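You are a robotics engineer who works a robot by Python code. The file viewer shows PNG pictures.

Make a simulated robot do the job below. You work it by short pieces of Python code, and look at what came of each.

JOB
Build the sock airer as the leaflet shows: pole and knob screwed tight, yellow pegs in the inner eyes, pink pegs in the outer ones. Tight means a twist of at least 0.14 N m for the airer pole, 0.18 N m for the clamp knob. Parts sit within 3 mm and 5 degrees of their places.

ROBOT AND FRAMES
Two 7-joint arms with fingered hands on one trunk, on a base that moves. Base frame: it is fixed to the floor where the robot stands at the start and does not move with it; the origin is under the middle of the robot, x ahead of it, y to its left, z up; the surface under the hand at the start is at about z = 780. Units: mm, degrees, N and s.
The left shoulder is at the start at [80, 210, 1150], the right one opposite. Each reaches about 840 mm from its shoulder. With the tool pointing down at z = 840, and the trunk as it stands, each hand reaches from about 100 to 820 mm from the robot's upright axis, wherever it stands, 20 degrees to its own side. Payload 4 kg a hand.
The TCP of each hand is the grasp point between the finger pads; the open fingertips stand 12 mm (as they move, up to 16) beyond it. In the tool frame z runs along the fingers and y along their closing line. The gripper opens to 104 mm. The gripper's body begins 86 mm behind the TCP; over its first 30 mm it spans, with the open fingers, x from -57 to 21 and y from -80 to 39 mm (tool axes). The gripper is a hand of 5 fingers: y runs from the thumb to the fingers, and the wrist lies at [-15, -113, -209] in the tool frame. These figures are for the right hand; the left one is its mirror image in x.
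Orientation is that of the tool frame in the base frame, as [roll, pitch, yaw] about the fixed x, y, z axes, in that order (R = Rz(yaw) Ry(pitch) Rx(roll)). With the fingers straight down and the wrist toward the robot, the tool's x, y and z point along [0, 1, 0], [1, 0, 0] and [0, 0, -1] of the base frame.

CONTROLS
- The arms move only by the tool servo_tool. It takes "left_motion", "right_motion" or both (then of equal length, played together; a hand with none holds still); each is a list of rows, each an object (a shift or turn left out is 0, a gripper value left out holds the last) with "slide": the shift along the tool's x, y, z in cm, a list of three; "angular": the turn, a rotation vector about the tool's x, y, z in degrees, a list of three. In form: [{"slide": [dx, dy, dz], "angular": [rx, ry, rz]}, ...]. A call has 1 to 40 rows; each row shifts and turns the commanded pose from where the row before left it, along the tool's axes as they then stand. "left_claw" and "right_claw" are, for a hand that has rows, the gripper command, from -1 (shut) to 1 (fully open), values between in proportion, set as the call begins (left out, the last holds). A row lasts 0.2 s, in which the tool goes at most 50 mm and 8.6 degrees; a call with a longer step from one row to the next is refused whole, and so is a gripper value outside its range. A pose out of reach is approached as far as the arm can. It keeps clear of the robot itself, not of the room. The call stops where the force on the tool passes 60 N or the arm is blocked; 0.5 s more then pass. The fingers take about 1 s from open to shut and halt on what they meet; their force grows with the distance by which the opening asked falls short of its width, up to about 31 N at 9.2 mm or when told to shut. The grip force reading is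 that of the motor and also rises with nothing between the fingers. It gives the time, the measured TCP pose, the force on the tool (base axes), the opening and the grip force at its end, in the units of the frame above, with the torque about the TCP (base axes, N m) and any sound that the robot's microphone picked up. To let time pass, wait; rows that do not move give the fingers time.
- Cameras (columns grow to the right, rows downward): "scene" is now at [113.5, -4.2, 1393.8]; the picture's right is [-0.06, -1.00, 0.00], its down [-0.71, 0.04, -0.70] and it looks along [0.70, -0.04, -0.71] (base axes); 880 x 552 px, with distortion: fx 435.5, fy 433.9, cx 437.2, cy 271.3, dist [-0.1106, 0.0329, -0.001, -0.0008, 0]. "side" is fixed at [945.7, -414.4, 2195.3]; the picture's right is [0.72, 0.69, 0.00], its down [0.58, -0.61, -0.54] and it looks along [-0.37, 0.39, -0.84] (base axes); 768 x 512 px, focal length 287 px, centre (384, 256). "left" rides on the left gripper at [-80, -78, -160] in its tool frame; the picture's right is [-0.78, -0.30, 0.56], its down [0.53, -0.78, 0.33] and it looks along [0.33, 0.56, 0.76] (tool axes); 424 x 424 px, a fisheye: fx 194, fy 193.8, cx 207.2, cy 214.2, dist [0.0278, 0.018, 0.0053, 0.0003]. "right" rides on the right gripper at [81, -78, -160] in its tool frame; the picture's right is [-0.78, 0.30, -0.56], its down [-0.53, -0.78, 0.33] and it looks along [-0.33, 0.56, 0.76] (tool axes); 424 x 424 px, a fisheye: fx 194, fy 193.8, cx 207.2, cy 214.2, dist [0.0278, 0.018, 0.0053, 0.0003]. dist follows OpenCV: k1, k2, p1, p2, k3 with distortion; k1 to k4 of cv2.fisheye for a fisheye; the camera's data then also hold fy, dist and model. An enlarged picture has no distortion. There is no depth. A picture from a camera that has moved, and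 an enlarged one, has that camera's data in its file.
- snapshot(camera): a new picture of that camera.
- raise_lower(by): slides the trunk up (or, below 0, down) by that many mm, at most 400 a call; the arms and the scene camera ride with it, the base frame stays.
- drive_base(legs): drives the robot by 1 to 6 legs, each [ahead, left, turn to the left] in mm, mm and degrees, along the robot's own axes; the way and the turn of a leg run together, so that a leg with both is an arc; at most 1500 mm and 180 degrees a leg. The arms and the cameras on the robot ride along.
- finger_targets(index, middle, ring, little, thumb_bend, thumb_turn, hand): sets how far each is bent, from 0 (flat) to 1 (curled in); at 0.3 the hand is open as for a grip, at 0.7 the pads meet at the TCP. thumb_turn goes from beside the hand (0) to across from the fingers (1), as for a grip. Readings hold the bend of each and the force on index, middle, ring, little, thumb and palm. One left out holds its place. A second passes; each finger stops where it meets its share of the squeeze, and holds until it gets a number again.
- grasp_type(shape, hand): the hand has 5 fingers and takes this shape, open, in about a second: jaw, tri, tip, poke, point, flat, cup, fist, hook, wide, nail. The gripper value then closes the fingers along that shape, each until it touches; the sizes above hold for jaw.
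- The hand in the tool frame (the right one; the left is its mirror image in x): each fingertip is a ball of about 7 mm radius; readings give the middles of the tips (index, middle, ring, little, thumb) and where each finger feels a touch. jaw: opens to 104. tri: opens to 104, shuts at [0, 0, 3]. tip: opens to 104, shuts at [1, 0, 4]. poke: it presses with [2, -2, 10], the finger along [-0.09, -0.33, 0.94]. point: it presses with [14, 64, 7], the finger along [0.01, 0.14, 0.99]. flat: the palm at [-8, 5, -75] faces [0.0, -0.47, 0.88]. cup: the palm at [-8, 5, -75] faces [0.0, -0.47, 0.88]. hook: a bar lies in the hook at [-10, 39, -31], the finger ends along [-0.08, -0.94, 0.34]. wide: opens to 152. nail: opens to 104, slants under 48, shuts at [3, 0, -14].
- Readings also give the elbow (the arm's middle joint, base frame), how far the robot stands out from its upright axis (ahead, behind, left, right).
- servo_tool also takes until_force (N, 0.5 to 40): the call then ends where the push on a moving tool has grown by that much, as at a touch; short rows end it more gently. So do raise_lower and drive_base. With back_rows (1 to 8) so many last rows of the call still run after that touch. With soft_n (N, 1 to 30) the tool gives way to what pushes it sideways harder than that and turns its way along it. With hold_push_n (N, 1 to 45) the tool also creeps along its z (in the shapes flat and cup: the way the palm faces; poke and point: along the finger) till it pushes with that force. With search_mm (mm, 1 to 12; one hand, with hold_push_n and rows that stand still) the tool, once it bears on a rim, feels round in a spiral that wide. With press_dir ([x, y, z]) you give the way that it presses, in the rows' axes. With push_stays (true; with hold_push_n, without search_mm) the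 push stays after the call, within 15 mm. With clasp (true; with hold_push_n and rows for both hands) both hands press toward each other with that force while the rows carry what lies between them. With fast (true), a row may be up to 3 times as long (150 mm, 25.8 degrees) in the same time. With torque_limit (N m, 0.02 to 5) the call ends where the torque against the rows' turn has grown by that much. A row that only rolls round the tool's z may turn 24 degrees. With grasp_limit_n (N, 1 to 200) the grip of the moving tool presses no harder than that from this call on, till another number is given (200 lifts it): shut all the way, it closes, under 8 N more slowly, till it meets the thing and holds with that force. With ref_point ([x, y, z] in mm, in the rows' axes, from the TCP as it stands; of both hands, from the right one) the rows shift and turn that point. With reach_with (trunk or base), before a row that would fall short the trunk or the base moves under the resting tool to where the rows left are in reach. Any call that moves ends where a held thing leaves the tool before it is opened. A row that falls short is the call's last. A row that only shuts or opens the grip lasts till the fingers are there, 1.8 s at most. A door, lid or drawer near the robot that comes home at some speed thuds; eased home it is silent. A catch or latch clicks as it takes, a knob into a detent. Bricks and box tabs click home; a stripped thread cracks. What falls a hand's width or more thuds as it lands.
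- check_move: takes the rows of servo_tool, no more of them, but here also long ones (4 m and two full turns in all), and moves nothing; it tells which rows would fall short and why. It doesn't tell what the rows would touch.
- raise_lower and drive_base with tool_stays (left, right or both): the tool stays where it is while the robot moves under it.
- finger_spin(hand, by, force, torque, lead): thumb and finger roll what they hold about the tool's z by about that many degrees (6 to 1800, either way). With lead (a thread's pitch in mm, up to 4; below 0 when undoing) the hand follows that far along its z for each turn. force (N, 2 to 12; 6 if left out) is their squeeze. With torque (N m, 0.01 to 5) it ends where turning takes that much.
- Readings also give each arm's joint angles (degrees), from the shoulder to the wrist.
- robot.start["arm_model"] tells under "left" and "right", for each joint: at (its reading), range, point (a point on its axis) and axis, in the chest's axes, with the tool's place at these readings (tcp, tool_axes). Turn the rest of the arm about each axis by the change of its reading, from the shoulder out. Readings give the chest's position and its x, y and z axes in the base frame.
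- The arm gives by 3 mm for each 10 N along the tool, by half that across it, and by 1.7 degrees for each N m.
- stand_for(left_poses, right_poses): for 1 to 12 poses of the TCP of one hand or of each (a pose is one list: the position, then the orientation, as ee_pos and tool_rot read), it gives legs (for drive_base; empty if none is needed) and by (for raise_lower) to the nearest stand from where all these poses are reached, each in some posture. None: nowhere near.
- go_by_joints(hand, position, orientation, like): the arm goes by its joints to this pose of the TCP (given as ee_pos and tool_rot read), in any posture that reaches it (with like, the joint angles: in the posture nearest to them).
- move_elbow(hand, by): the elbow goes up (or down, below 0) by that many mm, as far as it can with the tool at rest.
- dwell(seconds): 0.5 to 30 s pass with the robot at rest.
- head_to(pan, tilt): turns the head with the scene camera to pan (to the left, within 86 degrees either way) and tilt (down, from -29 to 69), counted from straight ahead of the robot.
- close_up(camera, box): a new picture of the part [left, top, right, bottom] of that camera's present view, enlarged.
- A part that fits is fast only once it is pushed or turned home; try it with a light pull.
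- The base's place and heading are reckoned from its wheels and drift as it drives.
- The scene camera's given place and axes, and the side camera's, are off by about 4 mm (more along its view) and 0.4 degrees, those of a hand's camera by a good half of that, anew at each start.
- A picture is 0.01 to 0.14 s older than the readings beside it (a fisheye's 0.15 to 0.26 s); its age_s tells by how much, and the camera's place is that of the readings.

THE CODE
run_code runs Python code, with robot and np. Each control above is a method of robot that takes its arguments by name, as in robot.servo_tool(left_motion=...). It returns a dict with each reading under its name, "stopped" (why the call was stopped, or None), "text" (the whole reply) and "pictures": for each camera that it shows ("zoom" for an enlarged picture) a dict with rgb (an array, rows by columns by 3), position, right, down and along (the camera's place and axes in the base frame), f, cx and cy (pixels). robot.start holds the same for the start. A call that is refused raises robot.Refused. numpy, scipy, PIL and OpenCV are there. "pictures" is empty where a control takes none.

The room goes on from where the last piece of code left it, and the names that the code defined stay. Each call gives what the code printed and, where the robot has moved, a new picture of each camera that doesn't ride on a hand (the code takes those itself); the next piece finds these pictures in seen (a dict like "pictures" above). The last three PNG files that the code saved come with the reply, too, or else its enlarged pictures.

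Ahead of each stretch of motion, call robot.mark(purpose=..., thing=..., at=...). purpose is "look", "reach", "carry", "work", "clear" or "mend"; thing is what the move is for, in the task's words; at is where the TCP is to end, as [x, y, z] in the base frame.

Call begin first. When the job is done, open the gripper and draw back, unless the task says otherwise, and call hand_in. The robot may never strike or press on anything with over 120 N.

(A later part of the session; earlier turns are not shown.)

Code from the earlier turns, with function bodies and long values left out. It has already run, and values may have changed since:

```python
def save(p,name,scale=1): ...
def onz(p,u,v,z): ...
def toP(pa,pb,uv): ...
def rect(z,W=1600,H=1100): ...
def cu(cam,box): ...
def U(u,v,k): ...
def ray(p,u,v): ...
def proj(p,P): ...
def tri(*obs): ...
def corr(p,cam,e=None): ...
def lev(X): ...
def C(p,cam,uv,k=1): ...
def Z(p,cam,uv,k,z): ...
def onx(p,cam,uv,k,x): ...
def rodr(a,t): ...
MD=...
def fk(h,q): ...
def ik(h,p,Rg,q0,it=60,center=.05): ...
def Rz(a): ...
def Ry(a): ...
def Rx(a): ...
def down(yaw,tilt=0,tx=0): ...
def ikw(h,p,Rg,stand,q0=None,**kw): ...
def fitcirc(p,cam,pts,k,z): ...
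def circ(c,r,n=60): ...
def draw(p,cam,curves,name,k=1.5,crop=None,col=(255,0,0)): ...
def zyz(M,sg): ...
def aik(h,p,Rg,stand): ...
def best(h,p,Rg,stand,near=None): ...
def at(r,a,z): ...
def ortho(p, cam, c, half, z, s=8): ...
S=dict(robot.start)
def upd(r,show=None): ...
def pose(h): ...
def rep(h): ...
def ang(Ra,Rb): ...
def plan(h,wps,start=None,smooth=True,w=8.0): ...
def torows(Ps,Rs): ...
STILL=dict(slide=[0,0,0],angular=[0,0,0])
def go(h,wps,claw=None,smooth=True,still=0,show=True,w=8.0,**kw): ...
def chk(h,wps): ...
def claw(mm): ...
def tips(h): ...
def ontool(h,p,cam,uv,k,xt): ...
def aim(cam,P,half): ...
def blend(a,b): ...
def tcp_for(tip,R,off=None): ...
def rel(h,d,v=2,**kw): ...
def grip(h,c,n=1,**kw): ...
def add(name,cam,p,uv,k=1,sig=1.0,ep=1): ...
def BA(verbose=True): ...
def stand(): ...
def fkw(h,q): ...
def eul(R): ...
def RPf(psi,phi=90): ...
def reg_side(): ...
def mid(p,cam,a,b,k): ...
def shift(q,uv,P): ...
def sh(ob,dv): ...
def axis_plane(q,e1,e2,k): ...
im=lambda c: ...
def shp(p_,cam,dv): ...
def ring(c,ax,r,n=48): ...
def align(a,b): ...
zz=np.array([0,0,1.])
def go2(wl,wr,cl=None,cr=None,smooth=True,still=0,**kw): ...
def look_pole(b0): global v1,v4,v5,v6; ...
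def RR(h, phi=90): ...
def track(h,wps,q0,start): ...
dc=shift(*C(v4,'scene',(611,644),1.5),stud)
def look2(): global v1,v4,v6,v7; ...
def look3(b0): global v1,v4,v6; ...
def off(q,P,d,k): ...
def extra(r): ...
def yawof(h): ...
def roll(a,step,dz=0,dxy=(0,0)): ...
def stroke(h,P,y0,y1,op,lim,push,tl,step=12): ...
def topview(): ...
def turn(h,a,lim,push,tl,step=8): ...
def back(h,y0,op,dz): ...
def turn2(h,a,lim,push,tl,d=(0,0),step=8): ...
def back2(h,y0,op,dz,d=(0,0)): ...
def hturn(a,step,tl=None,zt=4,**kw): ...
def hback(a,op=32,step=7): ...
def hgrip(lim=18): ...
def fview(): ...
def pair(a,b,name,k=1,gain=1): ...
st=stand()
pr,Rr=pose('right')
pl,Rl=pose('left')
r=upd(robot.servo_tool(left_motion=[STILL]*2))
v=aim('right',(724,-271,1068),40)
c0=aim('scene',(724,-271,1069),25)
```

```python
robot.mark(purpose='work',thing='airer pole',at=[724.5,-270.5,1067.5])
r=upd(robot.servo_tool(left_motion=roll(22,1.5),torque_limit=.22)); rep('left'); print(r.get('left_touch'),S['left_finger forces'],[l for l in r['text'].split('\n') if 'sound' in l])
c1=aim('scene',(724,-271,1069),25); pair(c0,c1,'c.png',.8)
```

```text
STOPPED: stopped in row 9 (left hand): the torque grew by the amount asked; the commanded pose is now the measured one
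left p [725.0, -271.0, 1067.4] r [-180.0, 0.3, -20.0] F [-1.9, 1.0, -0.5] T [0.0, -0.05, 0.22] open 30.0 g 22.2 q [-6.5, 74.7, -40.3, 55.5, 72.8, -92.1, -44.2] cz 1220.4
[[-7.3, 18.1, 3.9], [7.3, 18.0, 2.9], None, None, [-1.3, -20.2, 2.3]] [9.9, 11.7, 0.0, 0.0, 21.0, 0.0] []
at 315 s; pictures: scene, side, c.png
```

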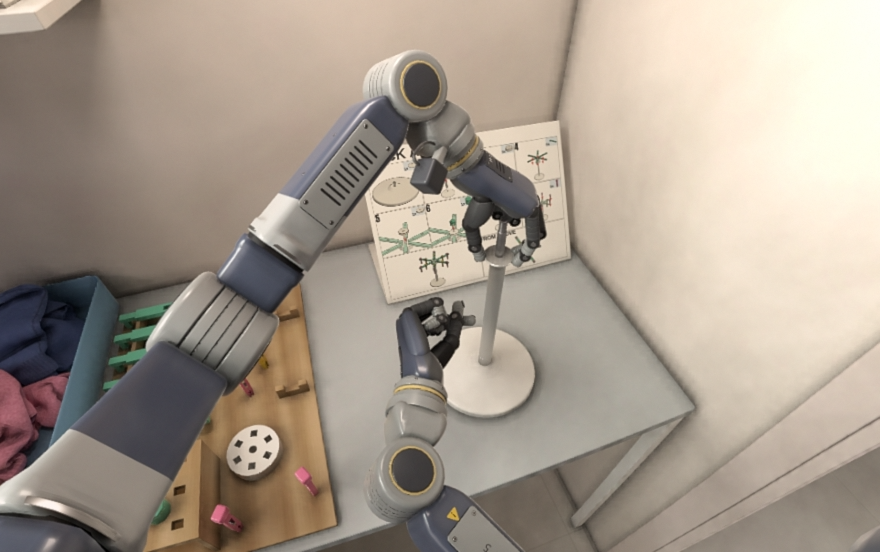

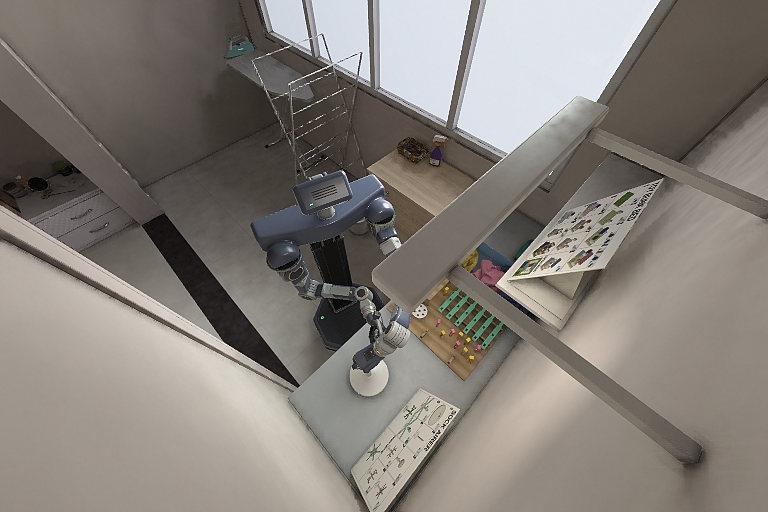

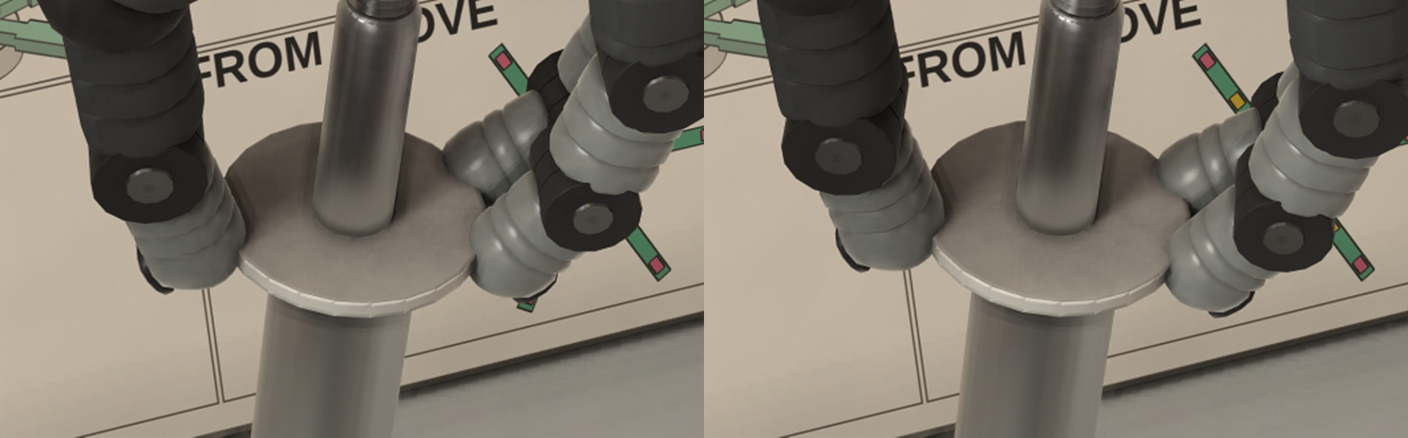

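```python
st=stand(); print(MD['right']['rng'].tolist())
def manif(h,p,R):
    r=aik(h,np.array(p,float),R,st)
    if r is None: print('no'); return
    Q,mg,E,Ec,W=r; print('target',p,'W',W.round())
    idx=np.where(mg>3)[0]
    for i in idx[::max(1,len(idx)//10)]: print('   ',i,Q[i].round(),round(mg[i]),E[i].round())
manif('right',(600,-100,930),down(45))
manif('right',(691,120,805),down(5))
manif('right',(606,41,865),down(30))
manif('right',(560,-440,960),down(20,0,0))
manif('right',(905,-272,1180),down(0))
manif('right',(815,-429,1180),down(30))
```

```text
[[-107.0, 107.0], [-66.0, 124.0], [-147.0, 147.0], [2.0, 147.0], [-164.0, 164.0], [-115.0, 115.0], [-172.0, 172.0]]
target (600, -100, 930) W [ 530. -191. 1139.]
    6 [   7.  121. -139.  118.   23.  -17.  106.] 3 [ 501. -360. 1386.]
    20 [  32.   80. -104.  118.   53.  -52.   37.] 29 [ 464. -482. 1170.]
    34 [ 29.  32. -71. 118.  36. -86.   1.] 29 [ 373. -376.  962.]
    48 [ -81.   26.   62.  118.    2. -103.  -43.] 12 [ 308. -134.  945.]
    62 [-91.  73. 100. 118. -34. -89. -89.] 16 [ 326.   30. 1135.]
    76 [ -70.  116.  132.  118.  -52.  -55. -125.] 8 [ 412.  -29. 1363.]
    107 [  29.   90. -110.  118. -126.   43. -134.] 29 [ 479. -475. 1224.]
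    129 [   7.   18.  -40.  118. -154.   95.  167.] 5 [ 343. -295.  929.]
    157 [-86.  90. 109. 118. 138.  78.  77.] 21 [ 352.   36. 1223.]
    229 [  96.  -29. -113.  118.   -1. -103.  -47.] 11 [ 306. -117.  953.]
    329 [ 88. -63. -86. 118. 153.  94. 100.] 3 [ 315.   11. 1083.]
target (691, 120, 805) W [ 579.   95. 1014.]
    0 [ -43.   87. -137.   58.   67.  -49.  106.] 10 [ 546. -125. 1216.]
    15 [-32.  61. -87.  58.  26. -69.  83.] 46 [ 530. -196. 1071.]
    30 [-54.  38. -18.  58. -18. -71.  54.] 44 [ 411. -150.  972.]
    45 [-92.  49.  63.  58. -60. -53.  29.] 15 [ 308.  -34. 1017.]
    60 [ -92.   77.  117.   58. -111.  -25.   25.] 15 [ 324.   37. 1162.]
    96 [ -36.   77. -117.   58. -129.   58.  -82.] 30 [ 556. -165. 1163.]
    124 [ -67.   38.    6.   58.  151.   68. -134.] 13 [ 376. -122.  969.]
    139 [ -95.   57.   79.   58.  109.   46. -155.] 12 [ 299.   -6. 1051.]
    154 [ -87.   84.  130.   58.   45.   19. -144.] 17 [ 350.   36. 1199.]
    229 [  85.  -57. -101.   58.  -71.  -46.   25.] 9 [ 299.   -6. 1051.]
    321 [  85.  -61.  -94.   58.  103.   43. -157.] 5 [ 298.    6. 1070.]
target (606, 41, 865) W [ 515.  -29. 1074.]
    2 [ -27.  105. -141.   99.   43.  -39.  116.] 6 [ 557. -207. 1313.]
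    12 [  -9.   81. -114.   99.   37.  -59.   85.] 33 [ 569. -305. 1180.]
    22 [ -2.  52. -90.  99.  22. -74.  57.] 41 [ 499. -326. 1032.]
    32 [-19.  23. -49.  99.   2. -80.  26.] 35 [ 381. -261.  938.]
    42 [-99.  25.  53.  99. -18. -76.  -4.] 8 [ 270. -140.  941.]
    72 [ -88.  106.  143.   99.  -31.  -24. -107.] 4 [ 347.   20. 1318.]
    101 [ -10.   84. -116.   99. -142.   57.  -92.] 22 [ 571. -298. 1196.]
    111 [  -2.   55.  -92.   99. -157.   73. -120.] 7 [ 509. -328. 1046.]
    161 [-90. 104. 140.  99. 146.  25.  79.] 7 [ 335.   26. 1308.]
    228 [  67.  -41. -100.   99.  -29.  -69.  -21.] 25 [228. -64. 991.]
    317 [  68.  -38. -103.   99.  153.   70.  161.] 11 [233. -76. 981.]
target (560, -440, 960) W [ 459. -493. 1169.]
    15 [  80.  119. -127.  111.  154.  -18.  -59.] 5 [ 239. -509. 1374.]
    26 [ 94.  85. -98. 111.  96. -49. -22.] 13 [ 162. -532. 1198.]
    37 [ 90.  49. -71. 111.  72. -85. -26.] 17 [ 199. -466. 1019.]
    71 [ -19.   84.   97.  111.  -52. -108. -125.] 7 [ 572. -215. 1191.]
    82 [  -5.  118.  126.  111.  -78.  -75. -140.] 6 [ 534. -281. 1369.]
    114 [  92.   92. -103.  111.  -79.   43.  157.] 15 [ 168. -535. 1233.]
    125 [  92.   56.  -77.  111. -104.   79.  156.] 15 [ 184. -483. 1047.]
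    136 [  58.   27.  -24.  111. -131.  111.  139.] 4 [ 303. -370.  943.]
    170 [ -9. 112. 119. 111. 106.  81.  42.] 12 [ 549. -264. 1342.]
    220 [-96. -40. 120. 111.  65. -94. -30.] 11 [ 228. -436.  984.]
    311 [ -99.  -38.  124.  111. -118.   97.  149.] 8 [ 240. -426.  975.]
target (905, -272, 1180) W [ 792. -287. 1389.]
    11 [   8.  121. -121.   42.  124.  -58.   15.] 3 [ 502. -367. 1381.]
    22 [ 11. 105. -79.  42.  81. -74.  18.] 19 [ 528. -397. 1294.]
    33 [  3.  92. -39.  42.  41. -87.  11.] 28 [ 558. -356. 1214.]
    44 [-12.  87.   2.  42.  -0. -93.  -4.] 22 [ 573. -267. 1184.]
    55 [-26.  93.  44.  42. -42. -87. -18.] 28 [ 566. -180. 1221.]
    66 [-33. 107.  84.  42. -82. -73. -26.] 17 [ 541. -144. 1305.]
    101 [   8.  121. -121.   42.  -56.   58. -165.] 3 [ 502. -367. 1381.]
    112 [  11.  105.  -79.   42.  -99.   74. -162.] 10 [ 528. -397. 1294.]
    140 [-20.  89.  25.  42. 157.  91. 168.] 4 [ 572. -216. 1196.]
    151 [-31. 100.  66.  42. 117.  80. 156.] 16 [ 554. -152. 1264.]
    162 [-33. 116. 107.  42.  76.  65. 155.] 8 [ 524. -154. 1354.]
target (815, -429, 1180) W [ 724. -499. 1389.]
    15 [  34.  121. -119.   45.  157.  -67.  -45.] 3 [ 427. -456. 1382.]
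    26 [ 37. 105. -77.  45. 112. -78. -33.] 19 [ 440. -495. 1291.]
    37 [ 28.  91. -37.  45.  71. -95. -33.] 20 [ 487. -467. 1207.]
    48 [  12.   86.    4.   45.   28. -107.  -44.] 8 [ 541. -388. 1178.]
    59 [  -3.   93.   45.   45.  -18. -109.  -61.] 6 [ 571. -303. 1220.]
    70 [-10. 108.  85.  45. -62. -98. -74.] 16 [ 562. -259. 1309.]
    107 [  36.  118. -111.   45.  -32.   68.  138.] 6 [ 426. -468. 1367.]
    118 [ 36. 102. -70.  45. -75.  81. 148.] 22 [ 447. -495. 1273.]
    129 [  25.   89.  -30.   45. -116.   98.  146.] 17 [ 497. -455. 1197.]
    140 [   9.   86.   12.   45. -160.  109.  133.] 4 [ 549. -371. 1181.]
    160 [-10. 108.  85.  45. 118.  98. 106.] 16 [ 562. -259. 1309.]
at 315 s; pictures: none, as the robot has not moved
```

```python
pl,Rl=pose('left'); pr,Rr=pose('right')
wl=[(pl+[0,0,4],None,2),((724,-270,1160),down(-100),25),((700,-60,1130),down(-70),45),((691,110,960),down(-45),45),((691,120,885),down(-45),30)]
wr=[((650,-235,990),RR(-48),25),((590,-300,965),RR(-20),25)]
for q,e,m,E in track('right',wr,S['right_joint angles'],(pr,Rr))[::2]: print('R',np.round(q),np.round(e,1),round(m),E.round())
for q,e,m,E in track('left',wl,S['left_joint angles'],(pl,Rl))[::4]: print('L',np.round(q),np.round(e,1),round(m),E.round())
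chk('left',wl); chk('right',wr)
v=aim('scene',(691,120,811),40)
hubc=np.array([691.2,120.5,811.4])
def hubcurves(c,a):
    out=[ring(c,zz,40),ring(c,zz,6.4)]
    for k in range(6):
        Rk=Rz(a+60*k); out.append(np.array([c+Rk@[26+dx,dy,0] for dx,dy in [(-5.3,-5.3),(5.3,-5.3),(5.3,5.3),(-5.3,5.3),(-5.3,-5.3)]]))
    return out
draw(v,'scene',hubcurves(hubc,-7),'a.png',1.2)
```

```text
R [  67.  -13. -110.  101.  -89.  -55.  -22.] 0.0 37 [ 248. -196.  925.]
R [  40.   16. -104.  107.  -70.  -75.  -15.] 0.0 40 [ 309. -336.  931.]
R [  55.   38. -133.  117.  -63.  -80.    1.] 0.0 14 [ 329. -444.  992.]
R [  67.   60. -147.  123.  -71.  -71.   22.] 36.3 0 [ 304. -521. 1082.]
R [  94.   68. -147.  122. -103.  -42.   50.] 73.6 0 [ 172. -520. 1120.]
L [ -6.  75. -41.  55.  74. -92. -44.] 0.0 23 [ 654.   60. 1129.]
L [ -5.  79. -43.  56.  76. -92. -40.] 0.0 23 [ 660.   64. 1147.]
L [  3.  84. -45.  69.  78. -94. -20.] 0.0 21 [ 675.  106. 1172.]
L [ 38.  77. -52. 105.  82. -93.   5.] 0.0 22 [ 644.  278. 1142.]
L [ 70.  60. -69. 122.  71. -85.   2.] 0.0 25 [ 513.  373. 1064.]
L [ 97.  42. -91. 120.  56. -76. -15.] 0.0 10 [389. 354. 997.]
22 every row is in reach
left fingertips at the last pose, as now bent (base frame): [[703.0, 97.0, 881.0], [716.0, 110.0, 882.0], [709.0, 139.0, 950.0], [716.0, 149.0, 955.0], [675.0, 136.0, 882.0]]
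9 every row is in reach
right fingertips at the last pose, as now bent (base frame): [[582.0, -312.0, 959.0], [539.0, -281.0, 973.0], [526.0, -283.0, 989.0], [521.0, -281.0, 1001.0], [590.0, -289.0, 970.0]]
at 315 s; pictures: scene, side, a.png
```

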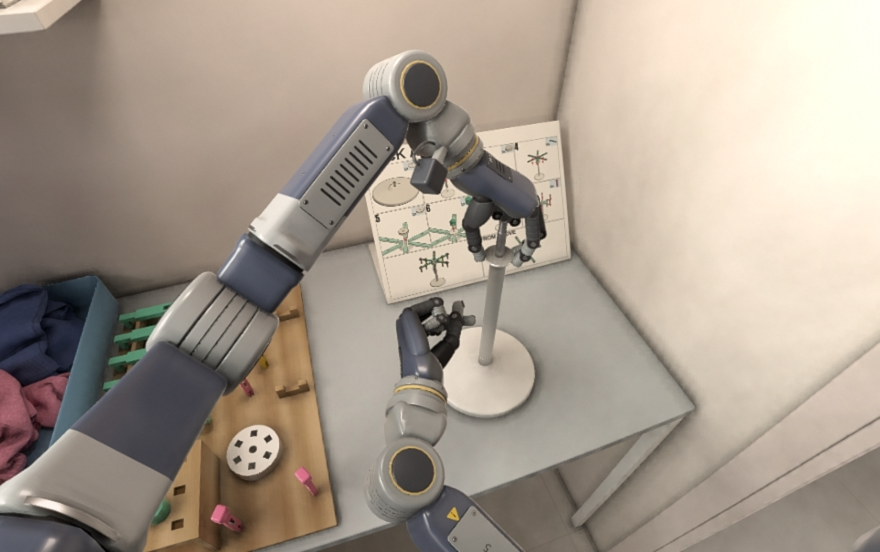

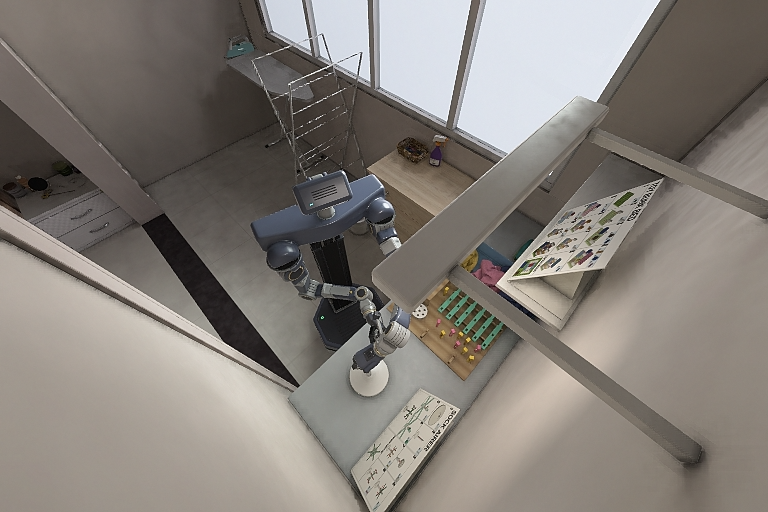

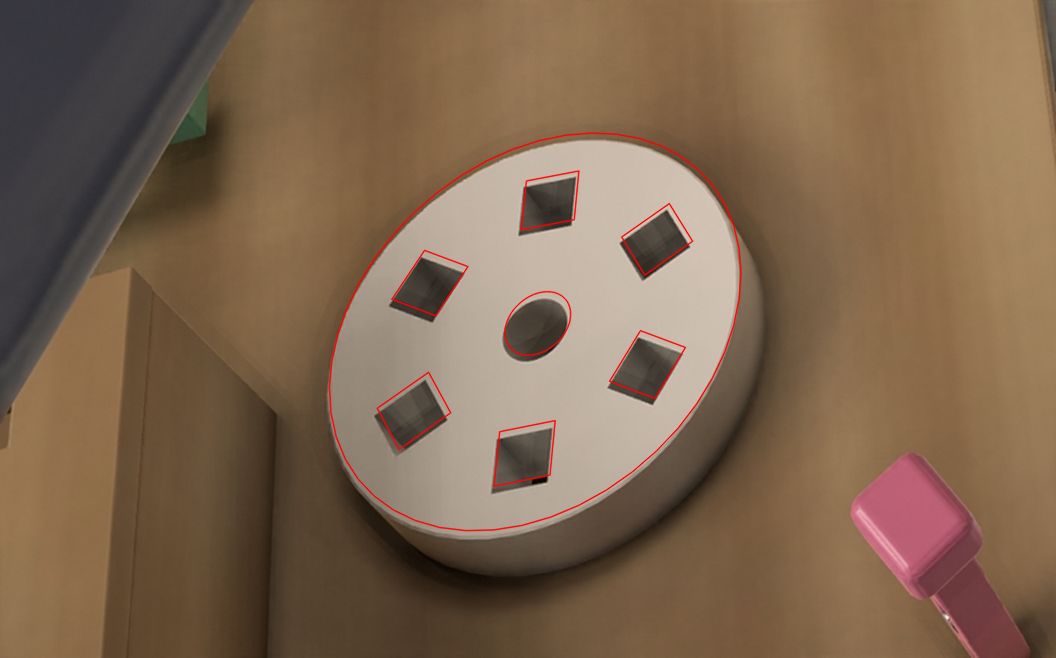

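```python
for wr in ([((660,-190,940),RR(-55),20)],[((670,-200,930),RR(-50),20)]):
    for q,e,m,E in track('right',wr,S['right_joint angles'],(pr,Rr))[::2]: print('R',np.round(q),np.round(e,1),round(m),E.round())
for yw in (-30,-38,-45):
    print(yw,best('left',np.array([691,120,806.]),down(yw),st))
```

```text
R [  67.  -13. -110.  101.  -89.  -55.  -22.] 0.0 37 [ 248. -196.  925.]
R [ 51. -11. -97. 101. -90. -55. -17.] 0.0 46 [ 236. -214.  924.]
R [ 18. -13. -65. 100. -97. -51.  -7.] 0.0 47 [ 203. -229.  928.]
R [   8.  -15.  -55.   99. -101.  -49.   -1.] 0.0 48 [ 189. -236.  931.]
R [  67.  -13. -110.  101.  -89.  -55.  -22.] 0.0 37 [ 248. -196.  925.]
R [ 48.  -7. -95. 102. -87. -56. -17.] 0.0 45 [ 241. -232.  921.]
R [  19.  -17.  -58.  101. -102.  -39.   -4.] 0.0 46 [ 183. -213.  935.]
R [   7.  -18.  -46.  100. -106.  -37.    4.] 0.0 47 [ 172. -230.  937.]
-30 (np.float64(34.686533083211785), array([ 27.7,  -8.8,  -2.7, 112.3,  23.3, -75.1, -40.6]), array([318. , 138.1, 925.6]))
-38 (np.float64(35.53558118781912), array([ 20.4,  -6.2,   6.2, 110.2,  28.4, -79.5, -48.6]), array([330.5, 144.6, 922.9]))
-45 (np.float64(31.511487598514137), array([  6.9,  -3.9,  20.7, 108.1,  32. , -83.5, -55.1]), array([342.4, 150.2, 921. ]))
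at 315 s; pictures: none, as the robot has not moved
```

```python
robot.mark(purpose='reach',thing='hub',at=[691,120,805])
pl,Rl=pose('left')
wl=[(pl+[0,0,3],None,1.5),((724,-270,1160),down(-100),25),((700,-60,1130),down(-70),45),((691,110,960),down(-43),45),((691,120,880),down(-43),30)]
wr=[((665,-195,935),RR(-52),12)]
go2(wl,wr,cl=1,cr=claw(30),still=1)
pl,Rl=pose('left'); print(S['left_fingertips'],S['left_elbow'],S['right_elbow'])
v=robot.snapshot(camera='left')['pictures']['left']
draw(v,'left',hubcurves(hubc,-7)+[t for t in tips('left')[[0,1,4]]],'a.png',2)
v=aim('left',hubc,50); draw(v,'left',hubcurves(hubc,-7),'b.png',1.6)
```

```text
left p [692.9, 118.9, 881.7] r [179.9, 0.0, 46.9] F [0.0, -0.3, -0.8] T [0.01, 0.01, 0.01] open 99.2 g 0.0 q [79.9, 4.7, -53.4, 117.4, 33.2, -94.8, -43.6] cz 1221.2
right p [663.2, -196.1, 934.3] r [16.9, 89.8, -35.3] F [0.1, 0.2, -0.1] T [-0.01, -0.02, 0.0] open 30.7 g 0.2 q [57.7, 17.3, -129.5, 99.2, -77.6, -72.9, 1.9] cz 1221.2
[[-9.8, 58.8, 3.6], [8.8, 57.5, 4.1], [25.1, -6.6, -54.8], [37.0, -7.5, -62.8], [-0.8, -59.8, 2.1]] [374.4, 166.6, 917.0] [289.2, -354.0, 936.0]
at 321 s; pictures: scene, side, a.png, b.png
```

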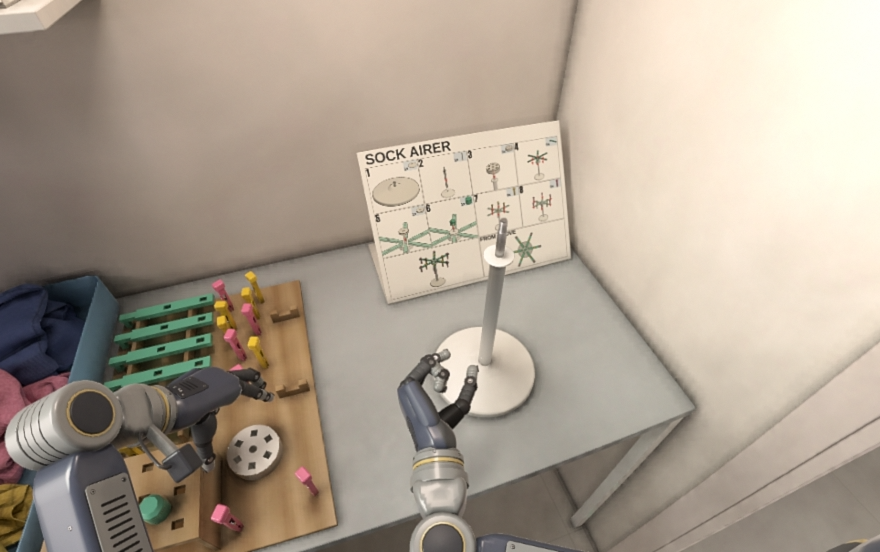

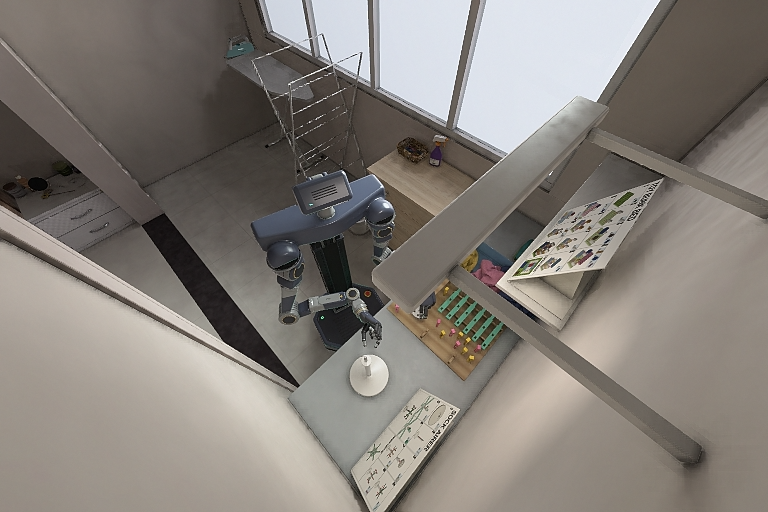

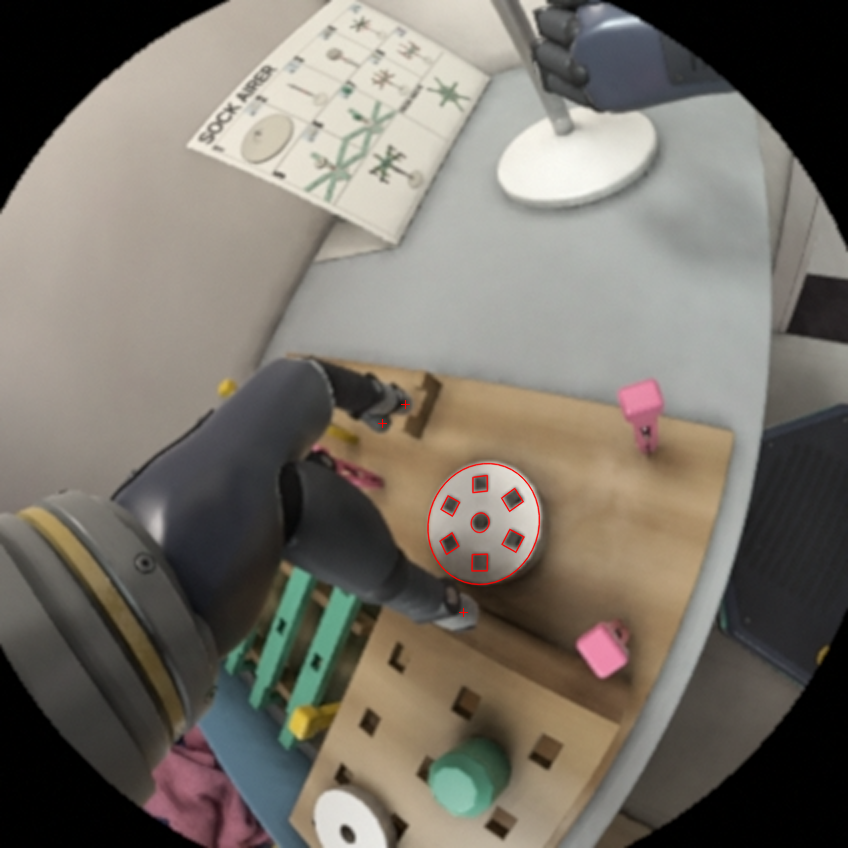

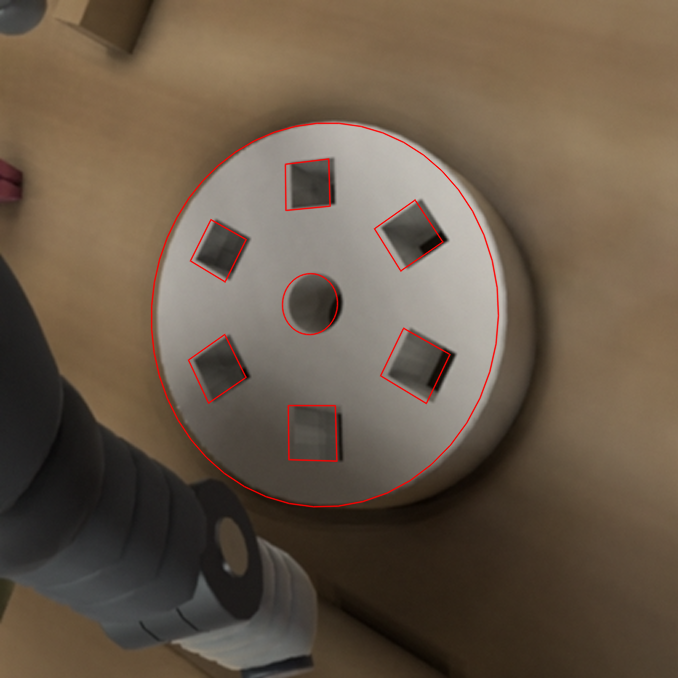

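```python
v=robot.snapshot(camera='left')['pictures']['left']
print([Z(v,'left',uv,2,z).round() for uv,z in [((420,436),790),((407,432),800),((440,385),790),((380,608),863),((620,725),863)]])
go('left',[((690.5,120,830),down(-43),20),((690.5,120,806),None,8)],claw=claw(100),still=1,until_force=4)
if not S['stopped']:
    r=grip('left',-1,1,grasp_limit_n=18); r=upd(robot.servo_tool(left_motion=[STILL]*2)); rep('left'); print(r.get('left_touch'),S['left_finger forces'],r.get('left_mean force'))
v=aim('left',hubc,70); draw(v,'left',hubcurves(hubc,-7),'b.png',1.6)
```

```text
[array([781.,  73., 790.]), array([787.,  74., 800.]), array([781.,  25., 790.]), array([703., 186., 863.]), array([567., 179., 863.])]
left p [690.7, 120.9, 804.6] r [179.9, 0.0, 46.9] F [-1.2, 0.0, -0.5] T [-0.01, -0.03, 0.01] open 98.2 g 0.1 q [84.7, -7.5, -50.9, 108.2, 26.8, -85.6, -60.9] cz 1221.4
left p [690.6, 120.9, 804.9] r [179.9, 0.0, 46.9] F [-0.3, -0.4, 0.1] T [0.02, 0.0, 0.0] open 77.1 g 17.6 q [84.6, -7.5, -50.9, 108.3, 26.8, -85.6, -60.9] cz 1221.5
left p [690.7, 120.8, 804.7] r [179.9, 0.0, 46.9] F [0.2, 0.6, -0.1] T [0.0, -0.04, 0.01] open 75.3 g 17.7 q [84.7, -7.6, -50.9, 108.3, 26.8, -85.6, -61.0] cz 1221.4
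[[-9.5, 32.2, 4.1], [7.0, 31.8, 4.1], None, None, [-1.2, -45.5, -5.5]] [9.1, 8.7, 0.0, 0.1, 17.6, 0.1] [-0.21, 0.04, 0.15]
at 327 s; pictures: scene, side, b.png
```

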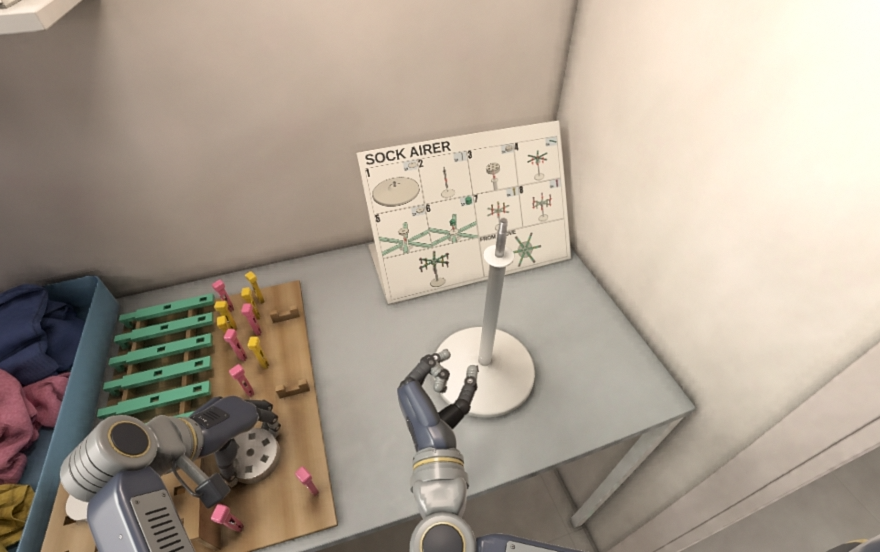

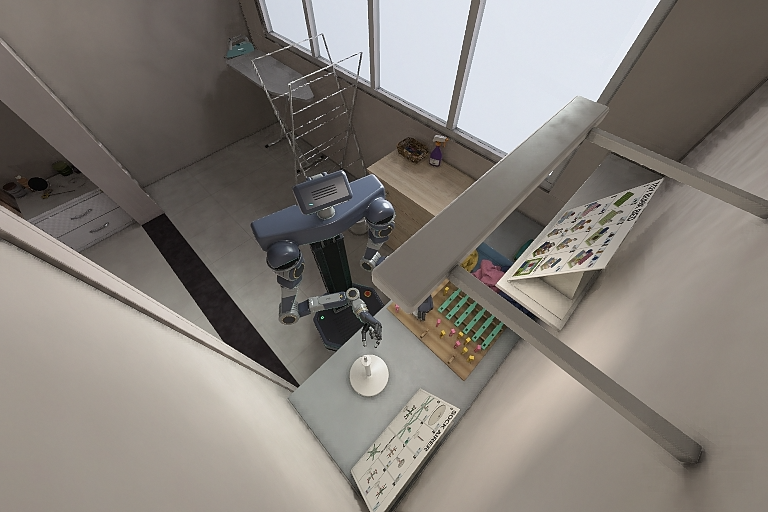

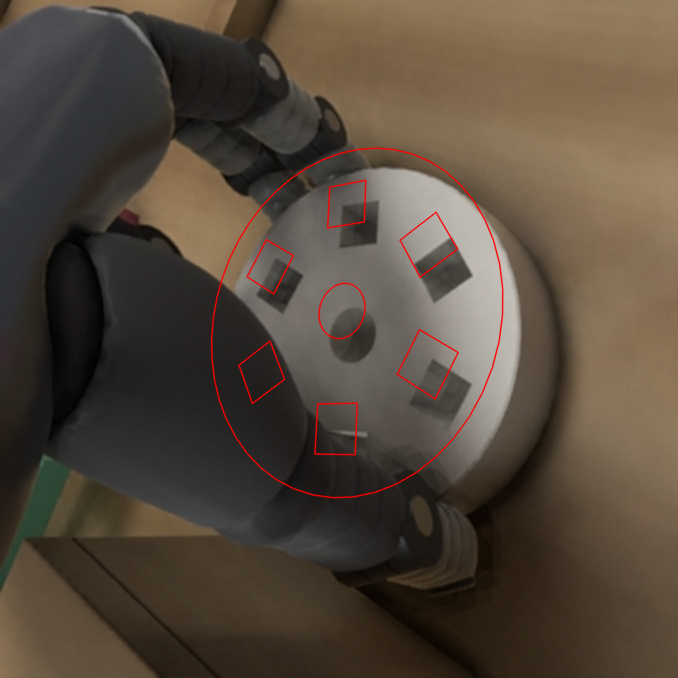

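```python
robot.mark(purpose='carry',thing='hub',at=[729,-275,1085])
pl,Rl=pose('left'); Rt=down(-35); AXc=np.array([724.5,-271.3,0.])
off_h=np.array([-1.2,-6.5,0]); pt=AXc-Rt@off_h
go('left',[(pl+[0,0,20],None,10),(pl+[0,0,100],None,30),((700,-40,1130),down(-38),45),((pt[0],pt[1]+40,1165),Rt,40),((pt[0],pt[1],1165),Rt,20),((pt[0],pt[1],1150),Rt,8)],still=2)
print(S.get('left_touch'),S['left_finger forces'],S['left_mean force'])
pl,Rl=pose('left'); hc=pl+Rl@[-1.2,-6.5,-6.7]
vL=aim('left',hc,65); draw(vL,'left',hubcurves(hc,1)+[ring(AXc+[0,0,1125],zz,3.9)],'a.png',1.8)
vS=aim('scene',hc-[0,0,20],45); draw(vS,'scene',hubcurves(hc,1)+[ring(AXc+[0,0,1125],zz,3.9),ring(AXc+[0,0,1068],zz,20)],'b.png',1.3)
vR=aim('right',hc-[0,0,20],40); draw(vR,'right',[ring(hc-[0,0,22],zz,40),ring(hc-[0,0,22],zz,6.4),ring(AXc+[0,0,1125],zz,3.9),ring(AXc+[0,0,1068],zz,20)],'c.png',1.8)
```

```text
left p [730.3, -276.0, 1149.0] r [-179.8, 0.0, 55.1] F [0.4, 0.4, -1.1] T [0.01, 0.01, -0.02] open 77.0 g 18.4 q [-3.7, 92.7, -64.3, 73.5, 55.0, -92.5, 49.1] cz 1225.4
[[-7.8, 32.2, 3.6], [7.1, 31.9, 4.6], None, None, [0.3, -45.3, -4.5]] [8.6, 8.3, 0.0, 0.0, 16.1, 0.1] [0.15, -0.07, -0.75]
at 333 s; pictures: scene, side, a.png, b.png, c.png
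```

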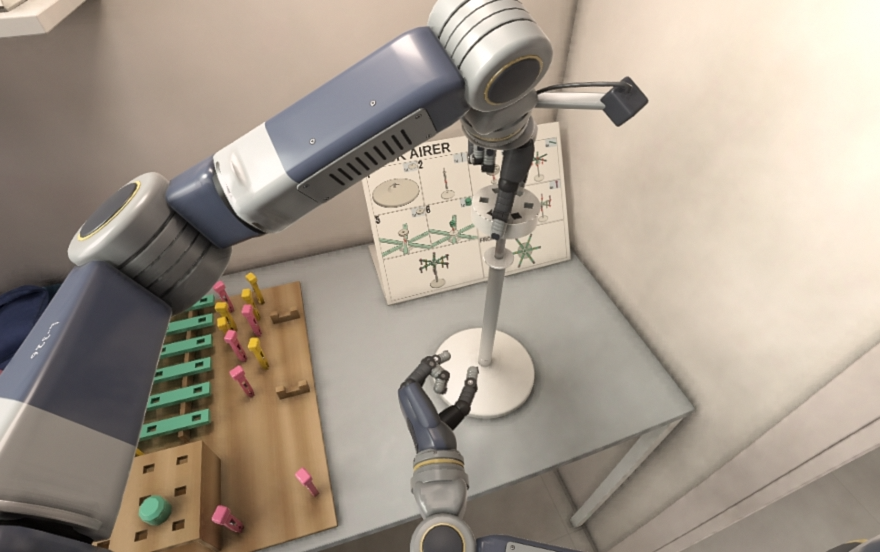

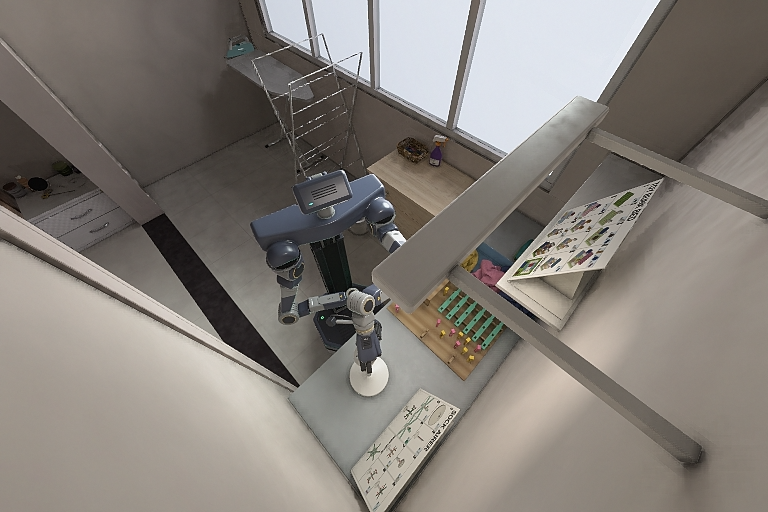

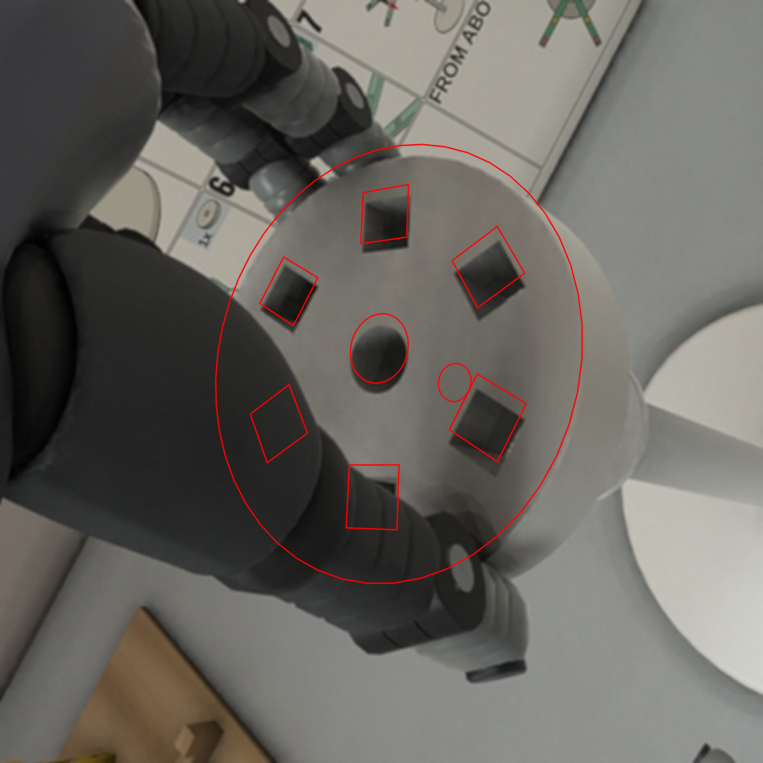

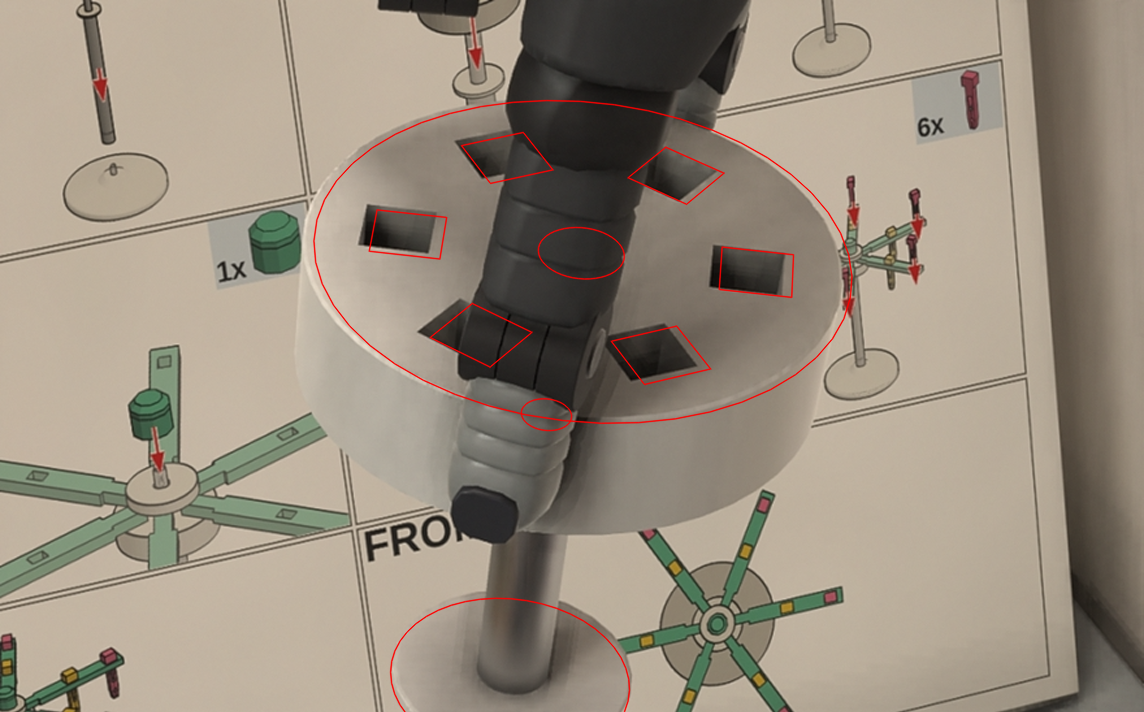

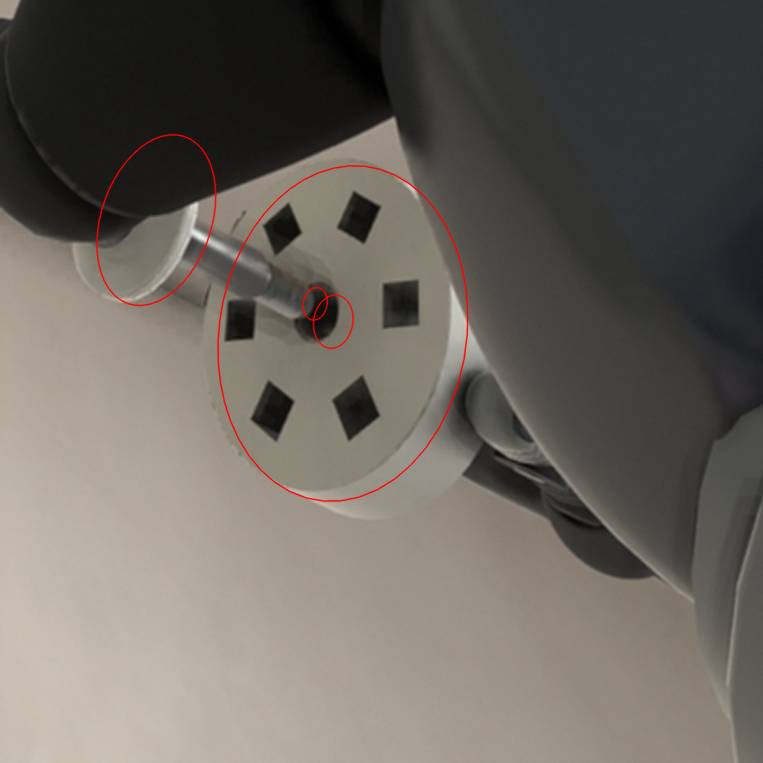

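```python
pl,Rl=pose('left'); tg=pl+[-1.0,0.3,0]
go('left',[(tg-[0,0,4],None,2),(tg-[0,0,19],None,2.5)],smooth=False,until_force=2.5,still=0)
pl,Rl=pose('left'); hc=pl+Rl@[-1.2,-6.5,-6.7]
vR=aim('right',hc-[0,0,25],22); save(vR,'c.png',1.8)
vL=aim('left',hc,30); save(vL,'a.png',1.5)
```

```text
left p [728.4, -275.7, 1129.3] r [-179.9, 0.1, 55.0] F [0.5, -0.1, 0.7] T [0.0, -0.02, -0.02] open 76.8 g 17.6 q [-3.0, 90.2, -65.4, 75.3, 53.3, -91.3, 50.2] cz 1225.2
at 335 s; pictures: scene, side, c.png, a.png
```

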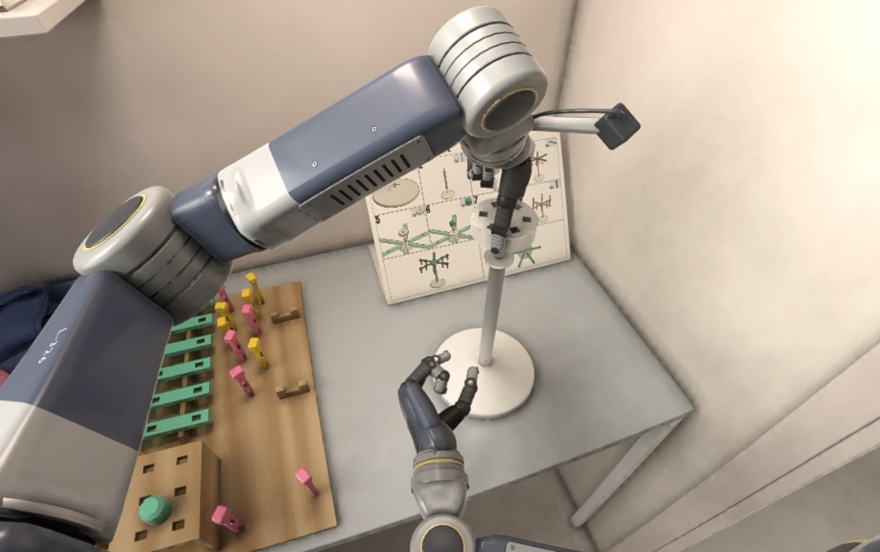

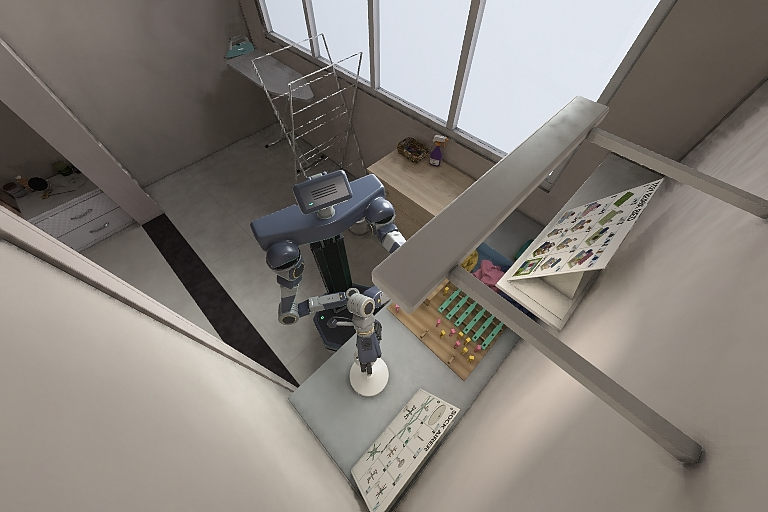

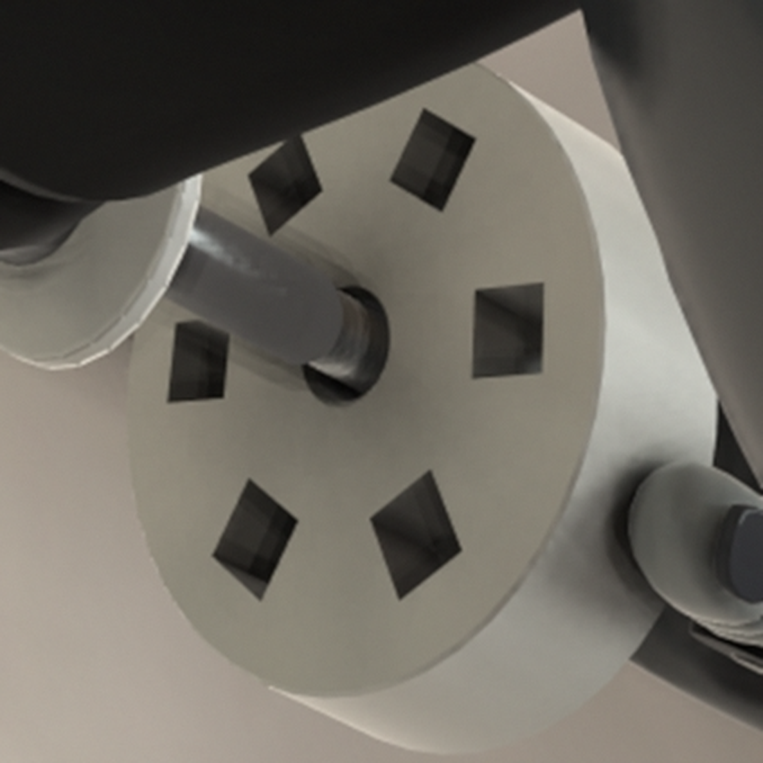

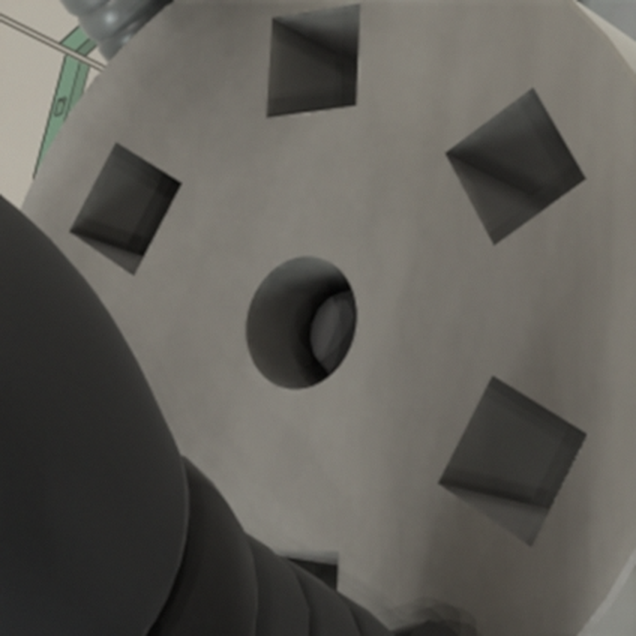

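```python
pl,Rl=pose('left'); tg=pl+[.25,.35,0]
go('left',[(tg-[0,0,3],None,1.5),(tg-[0,0,9],None,2),(tg-[0,0,42],None,4.5),(tg-[0,0,52],None,1.5)],smooth=False,until_force=3)
pl,Rl=pose('left'); hc=pl+Rl@[-1.2,-6.5,-6.7]; print(S.get('left_touch'))
vR=aim('right',hc-[0,0,25],35); save(vR,'c.png',1.5)
vL=aim('left',hc,55); save(vL,'a.png',1.5)
```

```text
STOPPED: stopped in row 19 (left hand): the force on the tool changed by as much as was asked; the commanded pose now lies on the row's line, as far along as the tool got
left p [730.0, -274.4, 1084.3] r [-179.9, 0.0, 55.1] F [3.1, 0.0, 0.3] T [-0.03, -0.06, 0.0] open 77.4 g 18.0 q [-1.6, 85.4, -68.9, 77.9, 50.3, -87.6, 52.4] cz 1223.3
[[-8.2, 31.8, 3.9], [7.2, 32.1, 4.6], None, None, [-0.9, -46.6, -2.5]]
at 339 s; pictures: scene, side, c.png, a.png
```

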